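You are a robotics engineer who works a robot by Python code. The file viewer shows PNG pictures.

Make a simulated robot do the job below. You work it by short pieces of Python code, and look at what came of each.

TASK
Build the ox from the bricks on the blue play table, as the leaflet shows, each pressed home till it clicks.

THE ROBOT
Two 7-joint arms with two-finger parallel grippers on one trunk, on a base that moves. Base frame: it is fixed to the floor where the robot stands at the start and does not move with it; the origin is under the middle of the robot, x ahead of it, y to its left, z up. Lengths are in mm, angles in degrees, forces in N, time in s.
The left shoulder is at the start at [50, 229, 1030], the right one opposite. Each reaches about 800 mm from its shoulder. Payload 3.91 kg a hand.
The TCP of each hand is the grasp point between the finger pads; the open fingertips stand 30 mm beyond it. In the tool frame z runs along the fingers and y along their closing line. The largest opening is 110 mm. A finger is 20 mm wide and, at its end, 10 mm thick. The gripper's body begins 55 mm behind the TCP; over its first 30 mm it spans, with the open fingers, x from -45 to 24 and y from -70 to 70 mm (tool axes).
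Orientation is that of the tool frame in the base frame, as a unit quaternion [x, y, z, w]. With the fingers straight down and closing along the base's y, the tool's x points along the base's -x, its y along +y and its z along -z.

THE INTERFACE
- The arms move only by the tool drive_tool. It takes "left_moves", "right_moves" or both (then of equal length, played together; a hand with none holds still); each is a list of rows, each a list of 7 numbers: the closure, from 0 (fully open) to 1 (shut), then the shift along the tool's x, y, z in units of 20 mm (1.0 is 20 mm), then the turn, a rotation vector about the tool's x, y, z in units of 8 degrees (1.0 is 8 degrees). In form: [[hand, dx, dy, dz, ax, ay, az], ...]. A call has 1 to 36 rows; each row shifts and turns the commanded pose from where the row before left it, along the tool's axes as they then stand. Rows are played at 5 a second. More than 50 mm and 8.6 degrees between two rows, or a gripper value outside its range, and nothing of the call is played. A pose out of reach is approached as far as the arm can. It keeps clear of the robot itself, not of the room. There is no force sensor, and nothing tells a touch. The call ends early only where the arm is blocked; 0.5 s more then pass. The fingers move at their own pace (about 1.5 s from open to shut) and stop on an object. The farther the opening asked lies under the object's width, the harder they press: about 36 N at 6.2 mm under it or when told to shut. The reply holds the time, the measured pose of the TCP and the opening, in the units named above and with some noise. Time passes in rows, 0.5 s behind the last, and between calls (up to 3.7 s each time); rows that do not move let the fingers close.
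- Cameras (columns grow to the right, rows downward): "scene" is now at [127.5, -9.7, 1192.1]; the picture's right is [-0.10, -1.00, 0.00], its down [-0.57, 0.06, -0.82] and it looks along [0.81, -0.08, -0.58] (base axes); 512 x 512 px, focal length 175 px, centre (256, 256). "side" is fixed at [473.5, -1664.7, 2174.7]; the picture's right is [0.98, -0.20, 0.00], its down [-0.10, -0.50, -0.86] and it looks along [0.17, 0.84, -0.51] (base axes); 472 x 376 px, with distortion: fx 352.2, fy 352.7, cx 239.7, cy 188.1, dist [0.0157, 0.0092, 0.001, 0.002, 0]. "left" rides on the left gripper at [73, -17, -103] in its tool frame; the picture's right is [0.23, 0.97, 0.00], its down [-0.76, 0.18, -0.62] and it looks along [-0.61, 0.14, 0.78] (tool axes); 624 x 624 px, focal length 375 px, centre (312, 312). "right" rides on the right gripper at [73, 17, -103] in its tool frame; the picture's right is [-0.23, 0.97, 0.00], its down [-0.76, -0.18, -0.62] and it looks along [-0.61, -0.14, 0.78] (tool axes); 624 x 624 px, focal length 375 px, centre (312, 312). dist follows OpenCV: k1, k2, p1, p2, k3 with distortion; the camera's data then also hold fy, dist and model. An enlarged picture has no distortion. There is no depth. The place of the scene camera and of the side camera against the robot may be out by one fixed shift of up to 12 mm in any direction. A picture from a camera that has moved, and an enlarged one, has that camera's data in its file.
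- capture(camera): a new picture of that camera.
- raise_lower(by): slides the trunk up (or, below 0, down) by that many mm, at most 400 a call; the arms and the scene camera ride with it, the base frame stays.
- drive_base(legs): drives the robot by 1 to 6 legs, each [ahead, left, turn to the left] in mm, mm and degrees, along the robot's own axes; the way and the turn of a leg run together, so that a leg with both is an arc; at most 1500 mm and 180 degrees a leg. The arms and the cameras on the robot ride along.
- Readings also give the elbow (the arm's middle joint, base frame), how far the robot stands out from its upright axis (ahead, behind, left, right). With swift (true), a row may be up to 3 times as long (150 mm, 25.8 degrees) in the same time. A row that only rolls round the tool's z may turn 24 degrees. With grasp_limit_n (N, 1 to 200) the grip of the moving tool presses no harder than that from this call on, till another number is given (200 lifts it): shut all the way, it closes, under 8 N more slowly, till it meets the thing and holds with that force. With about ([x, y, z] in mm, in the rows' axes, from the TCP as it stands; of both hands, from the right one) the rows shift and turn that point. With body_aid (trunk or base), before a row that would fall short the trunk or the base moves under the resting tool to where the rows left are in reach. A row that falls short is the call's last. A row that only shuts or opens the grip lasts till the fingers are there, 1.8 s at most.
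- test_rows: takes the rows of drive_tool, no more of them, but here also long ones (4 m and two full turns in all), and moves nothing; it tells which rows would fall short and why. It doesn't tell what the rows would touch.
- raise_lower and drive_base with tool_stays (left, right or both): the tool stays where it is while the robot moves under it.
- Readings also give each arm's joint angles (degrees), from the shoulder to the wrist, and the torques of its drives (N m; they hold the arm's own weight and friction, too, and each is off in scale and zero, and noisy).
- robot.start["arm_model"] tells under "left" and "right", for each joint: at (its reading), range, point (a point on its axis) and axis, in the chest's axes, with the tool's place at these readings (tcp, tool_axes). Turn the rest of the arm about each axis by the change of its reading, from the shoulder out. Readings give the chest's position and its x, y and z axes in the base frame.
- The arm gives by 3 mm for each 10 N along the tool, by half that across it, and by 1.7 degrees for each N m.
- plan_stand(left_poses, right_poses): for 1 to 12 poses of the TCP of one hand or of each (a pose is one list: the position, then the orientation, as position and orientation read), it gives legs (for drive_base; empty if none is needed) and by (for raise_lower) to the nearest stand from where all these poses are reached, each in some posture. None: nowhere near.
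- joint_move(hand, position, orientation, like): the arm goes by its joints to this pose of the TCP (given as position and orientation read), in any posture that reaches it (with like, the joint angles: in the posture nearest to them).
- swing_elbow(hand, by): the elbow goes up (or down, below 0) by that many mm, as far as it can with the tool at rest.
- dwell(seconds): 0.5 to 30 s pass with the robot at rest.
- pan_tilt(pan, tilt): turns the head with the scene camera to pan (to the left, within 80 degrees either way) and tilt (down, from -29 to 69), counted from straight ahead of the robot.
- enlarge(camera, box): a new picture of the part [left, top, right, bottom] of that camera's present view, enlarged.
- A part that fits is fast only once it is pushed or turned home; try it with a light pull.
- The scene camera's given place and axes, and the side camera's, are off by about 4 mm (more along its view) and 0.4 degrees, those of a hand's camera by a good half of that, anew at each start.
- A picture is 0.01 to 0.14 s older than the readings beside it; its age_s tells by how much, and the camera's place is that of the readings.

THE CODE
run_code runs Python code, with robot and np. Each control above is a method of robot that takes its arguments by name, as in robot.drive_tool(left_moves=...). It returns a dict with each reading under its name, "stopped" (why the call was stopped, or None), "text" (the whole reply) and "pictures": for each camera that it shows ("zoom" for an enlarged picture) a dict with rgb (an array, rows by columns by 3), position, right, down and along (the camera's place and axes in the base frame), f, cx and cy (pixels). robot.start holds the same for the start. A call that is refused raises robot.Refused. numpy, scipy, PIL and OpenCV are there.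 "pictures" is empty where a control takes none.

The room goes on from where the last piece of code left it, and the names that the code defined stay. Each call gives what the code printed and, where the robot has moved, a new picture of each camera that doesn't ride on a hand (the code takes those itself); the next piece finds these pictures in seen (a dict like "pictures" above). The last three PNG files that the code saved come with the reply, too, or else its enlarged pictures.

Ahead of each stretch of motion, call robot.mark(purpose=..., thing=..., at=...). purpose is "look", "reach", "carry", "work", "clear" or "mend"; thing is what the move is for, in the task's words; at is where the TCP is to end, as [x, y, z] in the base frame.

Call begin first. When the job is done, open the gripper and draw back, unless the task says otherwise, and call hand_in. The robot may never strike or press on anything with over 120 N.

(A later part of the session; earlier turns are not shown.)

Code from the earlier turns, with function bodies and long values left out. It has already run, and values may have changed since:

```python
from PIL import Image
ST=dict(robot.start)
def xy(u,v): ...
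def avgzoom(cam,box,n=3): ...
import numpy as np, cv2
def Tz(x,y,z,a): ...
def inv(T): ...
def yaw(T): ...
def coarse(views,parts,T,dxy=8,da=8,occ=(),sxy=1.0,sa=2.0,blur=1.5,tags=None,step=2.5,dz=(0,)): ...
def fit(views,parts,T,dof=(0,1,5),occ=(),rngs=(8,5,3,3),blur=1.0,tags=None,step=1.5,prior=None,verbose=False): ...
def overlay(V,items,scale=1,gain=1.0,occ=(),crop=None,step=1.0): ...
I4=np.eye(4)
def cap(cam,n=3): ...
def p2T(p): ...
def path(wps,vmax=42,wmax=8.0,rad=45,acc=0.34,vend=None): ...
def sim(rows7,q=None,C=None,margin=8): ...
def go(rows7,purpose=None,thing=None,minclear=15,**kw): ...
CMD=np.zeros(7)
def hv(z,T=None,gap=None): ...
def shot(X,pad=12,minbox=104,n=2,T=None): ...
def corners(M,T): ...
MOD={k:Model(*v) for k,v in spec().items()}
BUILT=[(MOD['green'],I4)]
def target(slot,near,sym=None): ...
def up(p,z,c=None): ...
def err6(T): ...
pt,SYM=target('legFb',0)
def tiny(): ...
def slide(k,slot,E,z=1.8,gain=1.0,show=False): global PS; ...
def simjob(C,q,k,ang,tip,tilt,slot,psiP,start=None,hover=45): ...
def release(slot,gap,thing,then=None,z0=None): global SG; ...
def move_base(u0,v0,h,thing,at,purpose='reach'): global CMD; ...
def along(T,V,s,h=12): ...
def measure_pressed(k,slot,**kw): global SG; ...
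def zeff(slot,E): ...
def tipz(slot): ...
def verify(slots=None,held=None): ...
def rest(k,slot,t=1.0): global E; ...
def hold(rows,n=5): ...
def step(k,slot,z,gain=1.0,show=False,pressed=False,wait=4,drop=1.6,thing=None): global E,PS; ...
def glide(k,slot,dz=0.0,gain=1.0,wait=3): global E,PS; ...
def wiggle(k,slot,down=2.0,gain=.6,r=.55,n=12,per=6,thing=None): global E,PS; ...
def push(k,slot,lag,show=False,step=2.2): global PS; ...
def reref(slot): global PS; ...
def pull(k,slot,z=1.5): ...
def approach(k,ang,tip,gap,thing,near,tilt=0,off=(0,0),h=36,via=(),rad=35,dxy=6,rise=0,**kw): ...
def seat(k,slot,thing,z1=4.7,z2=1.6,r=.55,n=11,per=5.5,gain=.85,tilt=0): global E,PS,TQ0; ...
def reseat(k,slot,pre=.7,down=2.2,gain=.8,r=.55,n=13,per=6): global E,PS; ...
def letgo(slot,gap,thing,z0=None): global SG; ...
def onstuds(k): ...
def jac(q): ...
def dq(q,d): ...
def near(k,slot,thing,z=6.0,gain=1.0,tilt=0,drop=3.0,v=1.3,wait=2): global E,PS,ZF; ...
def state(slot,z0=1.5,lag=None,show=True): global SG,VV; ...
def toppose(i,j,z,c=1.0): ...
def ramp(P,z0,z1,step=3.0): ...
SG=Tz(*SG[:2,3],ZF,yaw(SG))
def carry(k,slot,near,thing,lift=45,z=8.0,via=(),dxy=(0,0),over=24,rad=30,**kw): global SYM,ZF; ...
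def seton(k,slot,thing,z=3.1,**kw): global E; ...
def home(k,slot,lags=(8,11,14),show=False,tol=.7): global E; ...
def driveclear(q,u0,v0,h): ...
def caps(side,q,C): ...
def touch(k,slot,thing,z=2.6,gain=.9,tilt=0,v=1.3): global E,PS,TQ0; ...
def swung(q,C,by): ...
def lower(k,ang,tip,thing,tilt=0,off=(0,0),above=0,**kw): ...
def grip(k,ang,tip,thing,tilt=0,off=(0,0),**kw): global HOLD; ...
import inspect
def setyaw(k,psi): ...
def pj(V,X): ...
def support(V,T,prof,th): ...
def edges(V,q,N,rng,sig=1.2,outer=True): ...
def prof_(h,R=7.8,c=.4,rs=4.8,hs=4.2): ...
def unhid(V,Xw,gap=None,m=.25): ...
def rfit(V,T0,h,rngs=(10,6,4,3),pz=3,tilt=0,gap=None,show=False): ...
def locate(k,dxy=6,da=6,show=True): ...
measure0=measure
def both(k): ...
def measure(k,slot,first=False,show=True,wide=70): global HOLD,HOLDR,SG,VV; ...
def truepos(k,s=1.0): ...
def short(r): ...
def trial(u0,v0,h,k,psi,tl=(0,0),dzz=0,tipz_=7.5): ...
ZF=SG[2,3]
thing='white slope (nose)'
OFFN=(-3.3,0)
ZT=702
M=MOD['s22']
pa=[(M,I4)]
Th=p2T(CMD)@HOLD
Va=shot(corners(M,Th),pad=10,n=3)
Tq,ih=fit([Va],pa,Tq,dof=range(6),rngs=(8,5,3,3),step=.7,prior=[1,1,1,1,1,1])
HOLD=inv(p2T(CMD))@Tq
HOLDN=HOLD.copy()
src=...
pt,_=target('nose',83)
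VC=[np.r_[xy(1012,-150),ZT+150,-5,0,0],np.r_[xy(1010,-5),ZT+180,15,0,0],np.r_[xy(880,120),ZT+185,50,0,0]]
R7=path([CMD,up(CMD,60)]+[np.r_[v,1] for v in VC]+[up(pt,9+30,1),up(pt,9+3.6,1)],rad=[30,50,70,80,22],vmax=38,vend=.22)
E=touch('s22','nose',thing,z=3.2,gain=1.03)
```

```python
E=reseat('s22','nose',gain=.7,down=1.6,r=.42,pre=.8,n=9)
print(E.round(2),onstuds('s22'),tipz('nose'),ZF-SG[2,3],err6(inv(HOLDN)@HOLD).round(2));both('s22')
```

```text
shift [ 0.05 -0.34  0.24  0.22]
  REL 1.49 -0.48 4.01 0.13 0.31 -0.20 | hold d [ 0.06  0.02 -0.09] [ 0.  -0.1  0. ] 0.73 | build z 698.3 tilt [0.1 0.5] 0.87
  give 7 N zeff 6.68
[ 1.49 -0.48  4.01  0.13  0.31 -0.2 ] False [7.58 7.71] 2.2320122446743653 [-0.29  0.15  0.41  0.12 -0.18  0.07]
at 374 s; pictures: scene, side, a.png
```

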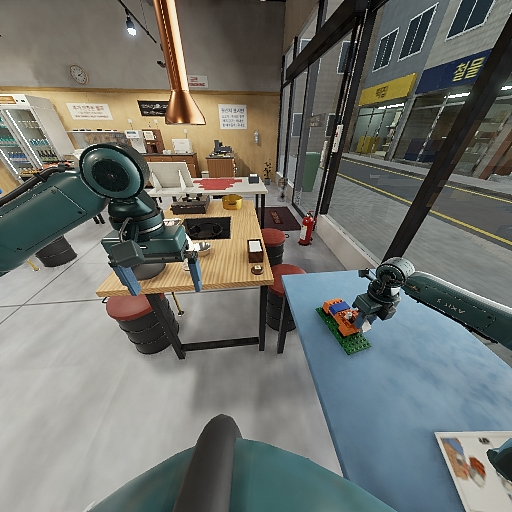

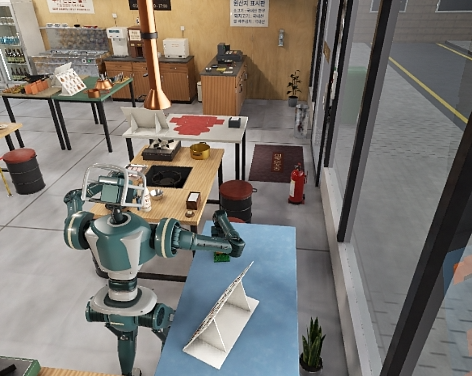

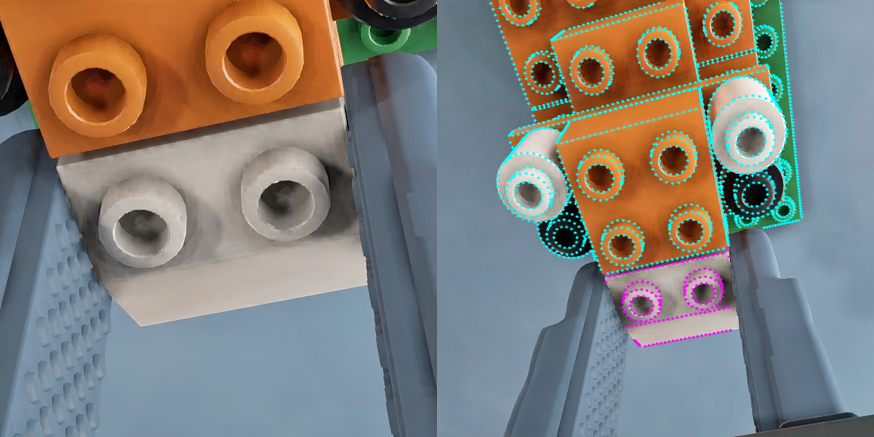

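```python
E=reseat('s22','nose',gain=.75,down=1.1,r=.45,pre=.8,n=13)
print(E.round(2),onstuds('s22'),tipz('nose'),ZF-SG[2,3],err6(inv(HOLDN)@HOLD).round(2));both('s22')
```

```text
shift [0.47 1.07 1.43 0.15]
  REL 0.43 0.23 3.80 0.08 0.45 0.21 | hold d [-0.06 -0.02  0.07] [-0.   0.2 -0.1] 0.75 | build z 698.8 tilt [0.  0.4] 0.87
  give 6 N zeff 4.41
[0.43 0.23 3.8  0.08 0.45 0.21] False [7.45 7.56] 1.6929285021240048 [-0.22  0.13  0.34  0.1   0.01  0.  ]
at 377 s; pictures: scene, side, a.png
```

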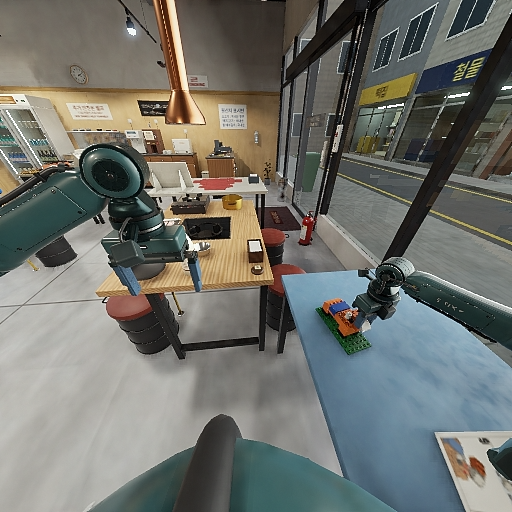

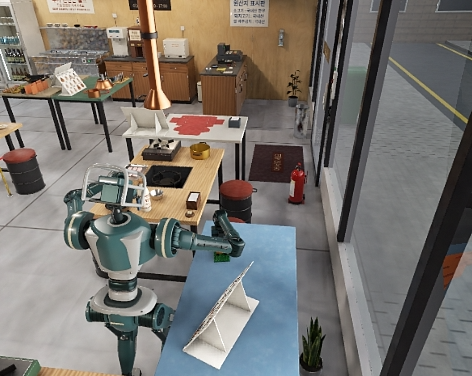

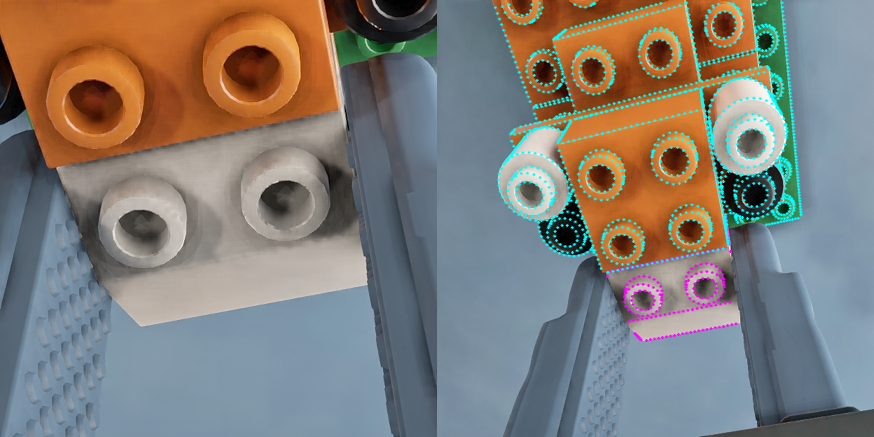

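```python
E=reseat('s22','nose',gain=.8,down=1.0,r=.4,pre=.8,n=11)
print(E.round(2),onstuds('s22'),tipz('nose'),ZF-SG[2,3],err6(inv(HOLDN)@HOLD).round(2));both('s22')
```

```text
shift [-0.14  0.36  0.89 -0.17]
  REL -0.09 0.15 3.07 0.04 0.43 0.45 | hold d [ 0.01 -0.   -0.  ] [-0.  -0.1  0.1] 0.71 | build z 699.4 tilt [-0.   0.5] 0.88
  give 4 N zeff 2.86
[-0.09  0.15  3.07  0.04  0.43  0.45] True [6.7  6.84] 1.1121159854900498 [-0.23  0.12  0.35  0.1  -0.05  0.05]
at 380 s; pictures: scene, side, a.png
```

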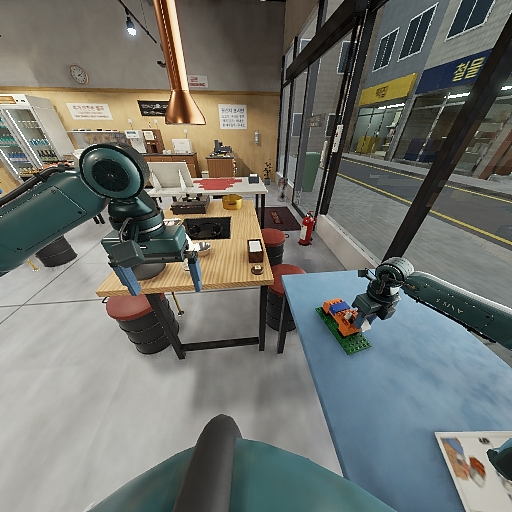

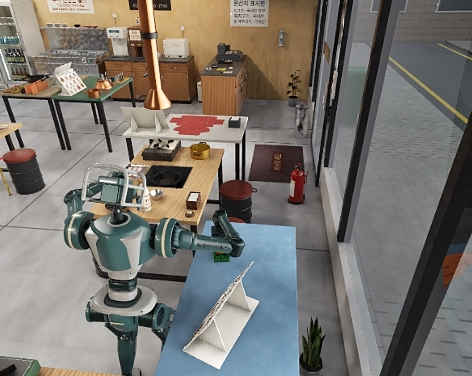

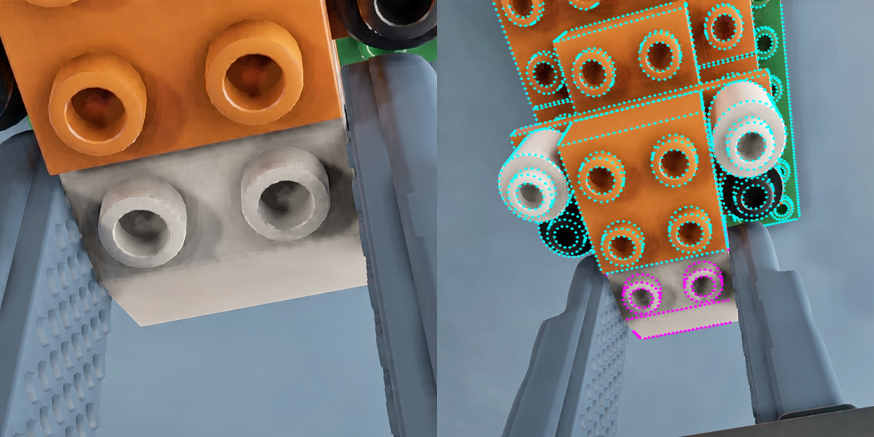

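```python
E=home('s22','nose',(5.6,7.2),show=True)
print(E.round(2),zeff('nose',E),err6(inv(HOLDN)@HOLD).round(2));verify(['head','neck','eyeA','eyeB','hornA','hornB','brow'],held='s22')
```

```text
REL -0.08 0.13 -0.30 0.09 0.34 0.37 | hold d [-0.05 -0.03  0.08] [-0.  -0.   0.1] 0.73 | build z 695.2 tilt [0.  0.4] 0.87
  F [-2.4 -5.5 11.5] by give 18 N  zeff -0.48 tips [3.42 3.54]
[-0.08  0.13 -0.3   0.09  0.34  0.37] -0.48 [-0.18  0.1   0.27  0.1  -0.1   0.1 ]
heights {'neck': (0.48, 0.89, 292), 'brow': (0.01, 0.8, 156), 'eyeB': (-0.12, 0.57, 135), 'eyeA': (-0.23, 0.62, 88), 'hornB': (-0.09, 0.65, 207), 'hornA': (0.02, 0.45, 172), 'head': (-0.04, 0.8, 527)}
at 381 s; pictures: scene, side, a.png
```

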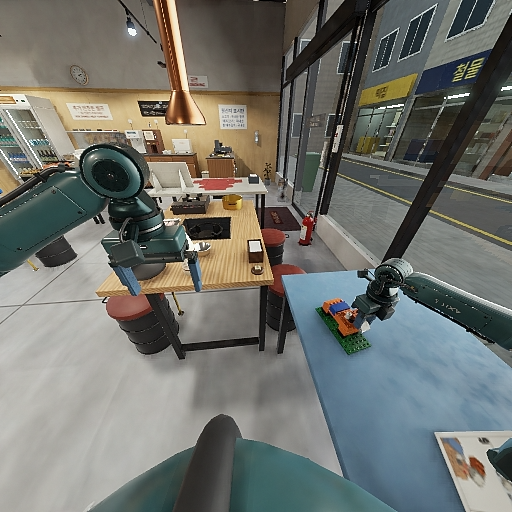

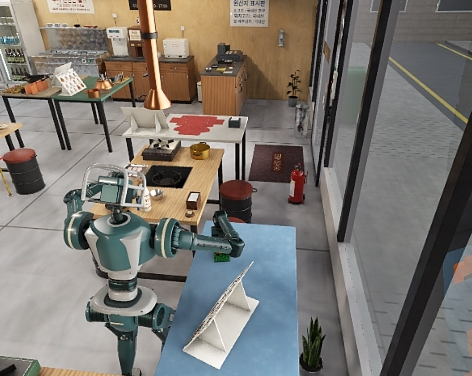

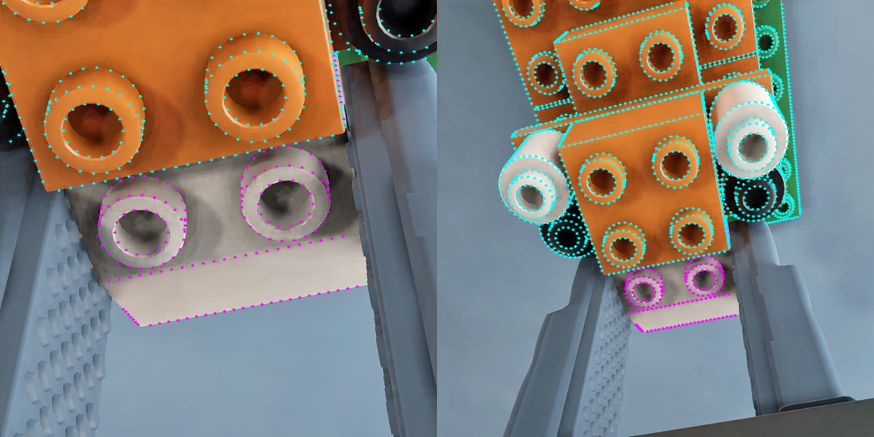

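```python
E2=pull('s22','nose',z=1.3);print(zeff('nose',E2),SG[2,3]-ZF)
assert abs(E2[2]-E[2])<.4
letgo('nose',56,thing,z0=-.2)
end=np.r_[CMD[0]+95,CMD[1]+45,ZT+225,20,0,0,0]
R7=path([CMD,up(CMD,45),end],rad=[14],vend=.25);print(short(sim(R7)))
go(hold(R7,1),'clear',thing,minclear=35)
V=hv(cap('right',3));Image.fromarray(V.rgb).save('a.png')
```

```text
REL -0.07 0.12 -0.22 0.09 0.83 0.35 | hold d [-0.03 -0.    0.03] [-0. -0. -0.] 0.73 | build z 701.1 tilt [0.1 0.9] 0.86
  after pull, change [ 0.02 -0.01  0.08]
-0.37 0.6089262225522134
{'q': [56.0, 57.0, -40.0, 76.0, -113.0, 104.0, 60.0], 'clear': (65, 'up'), 'end': (108, 'up'), 'err': 0.2, 'elbow': [716.0, -292.0, 1051.0], 'n': 12}
t 386.4 stop None meas-cmd [ 0.38  0.14  2.8  -0.08  0.19  0.43] gap 108.6 q [56, 57, -40, 76, -113, 104, 60] clear 108
at 386 s; pictures: scene, side, a.png
```

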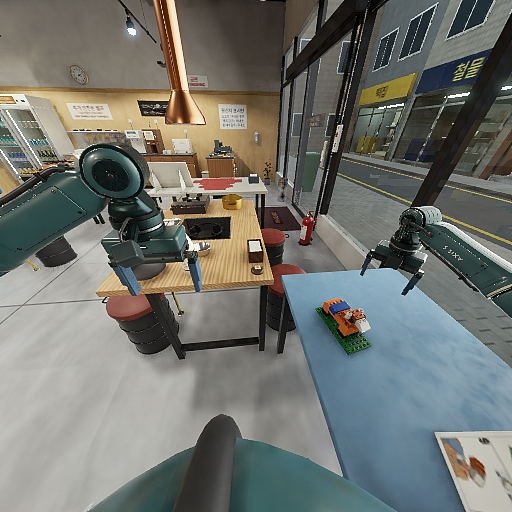

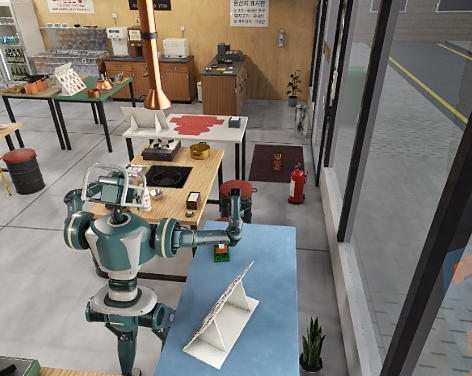

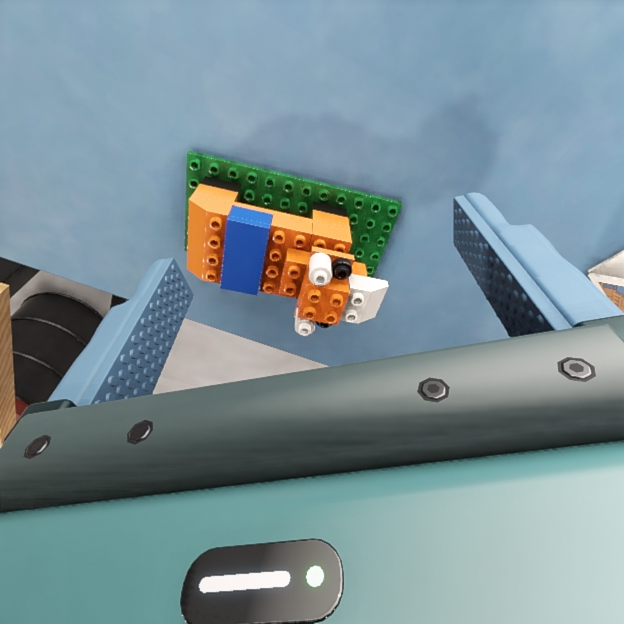

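```python
X=np.vstack([corners(M,SG@Tp) for M,Tp in BUILT]);Vb=shot(X,pad=6,n=4)
S=coarse([Vb],BUILT,Tz(*SG[:3,3],yaw(SG)),dxy=5,da=1,sa=1,sxy=.75,blur=1.5,dz=(-4,-2,0,2))
S,i2=fit([Vb],BUILT,S,dof=range(6),rngs=(7,5,3,2.5,2.5),step=1.8,prior=[3,3,3,.5,.5,1]);SG=S;VV=(Vb,Vb,Vb);print(S[:3,3].round(1),round(yaw(S),1),i2['inl'])
verify()
Image.fromarray(np.rot90(np.clip(Vb.rgb*1.1,0,255).astype(np.uint8),2)).resize((1000,1000),Image.LANCZOS).save('a.png')
z=avgzoom('scene',[302,283,388,369],4);Image.fromarray(z['rgb']).resize((800,800),Image.LANCZOS).save('b.png')
z=avgzoom('scene',[420,420,512,512],3);Image.fromarray(z['rgb']).save('c.png')
```

```text
[700.4   5.2 698.1] -96.4 0.88
heights {'legFb': (-0.33, 0.99, 83), 'legRb': (-0.25, 0.98, 83), 'hipR': (-0.2, 0.98, 108), 'hipF': (-0.57, 1.0, 109), 'belly': (0.26, 0.72, 267), 'rump': (0.11, 0.91, 539), 'blue': (0.24, 0.96, 245), 'mid': (0.02, 0.89, 597), 'chest': (0.21, 0.91, 233), 'neck': (0.01, 0.93, 333), 'tile': (0.2, 0.89, 300), 'brow': (-0.03, 0.85, 214), 'eyeB': (0.31, 0.71, 173), 'hornB': (-0.01, 0.78, 209), 'hornA': (0.16, 0.66, 154), 'head': (0.08, 0.86, 494), 'nose': (-0.13, 0.67, 325)}
at 386 s; pictures: a.png, b.png, c.png
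```

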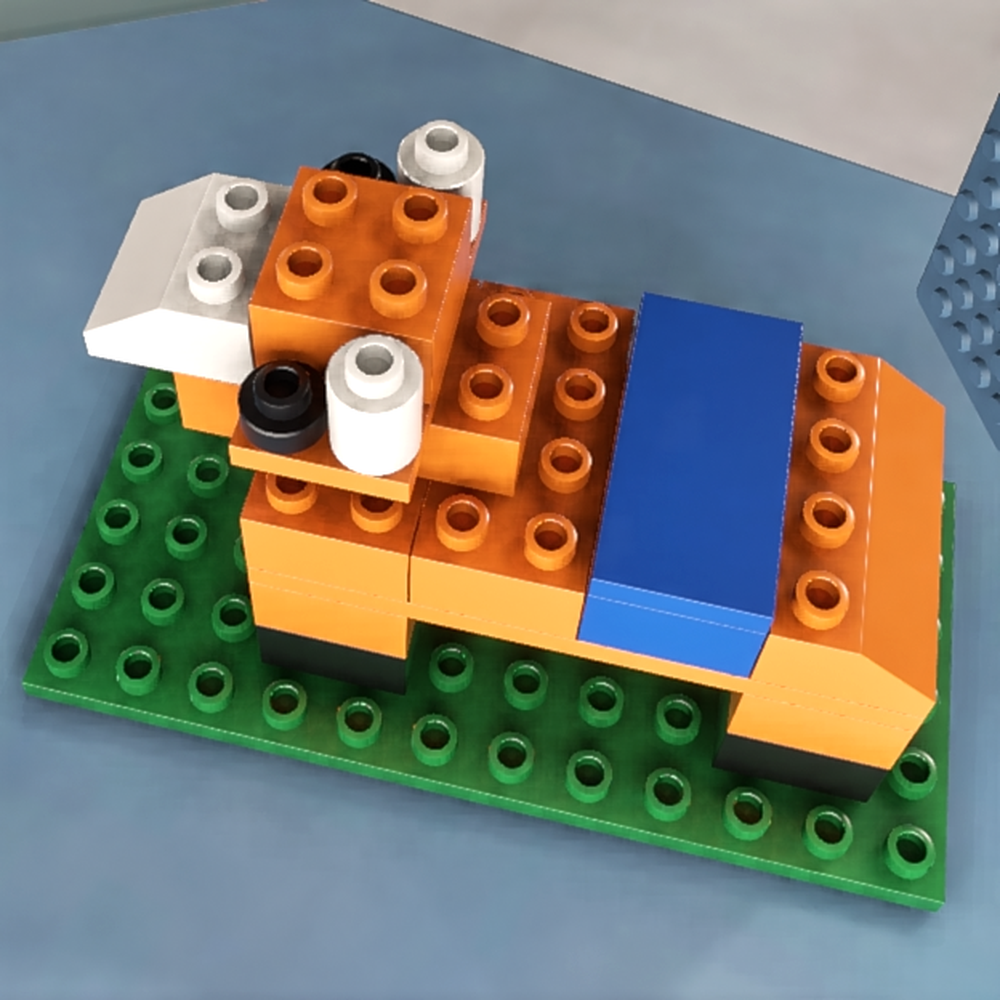

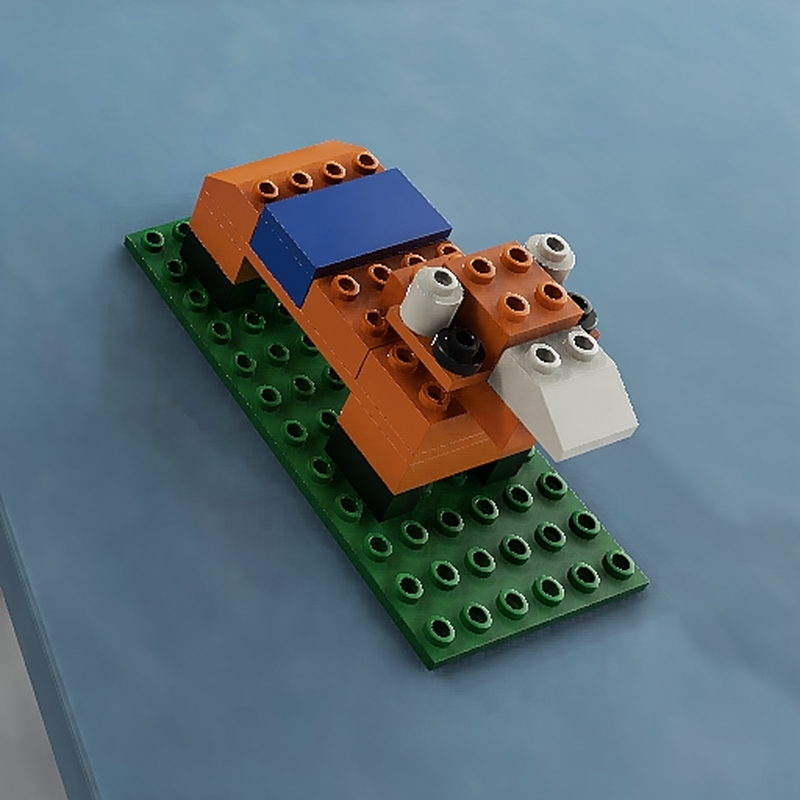

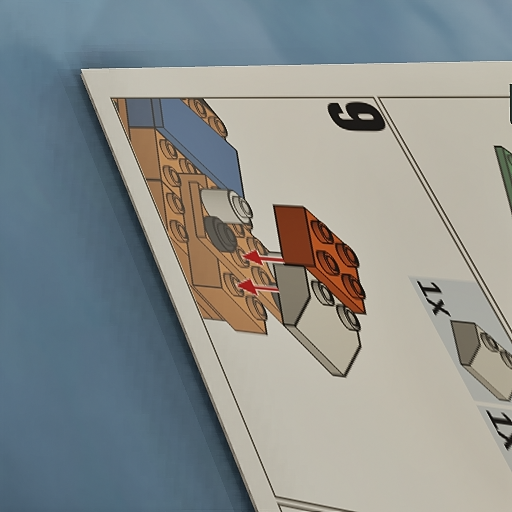

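Request:
hand_in()

```text
Handed in.
```

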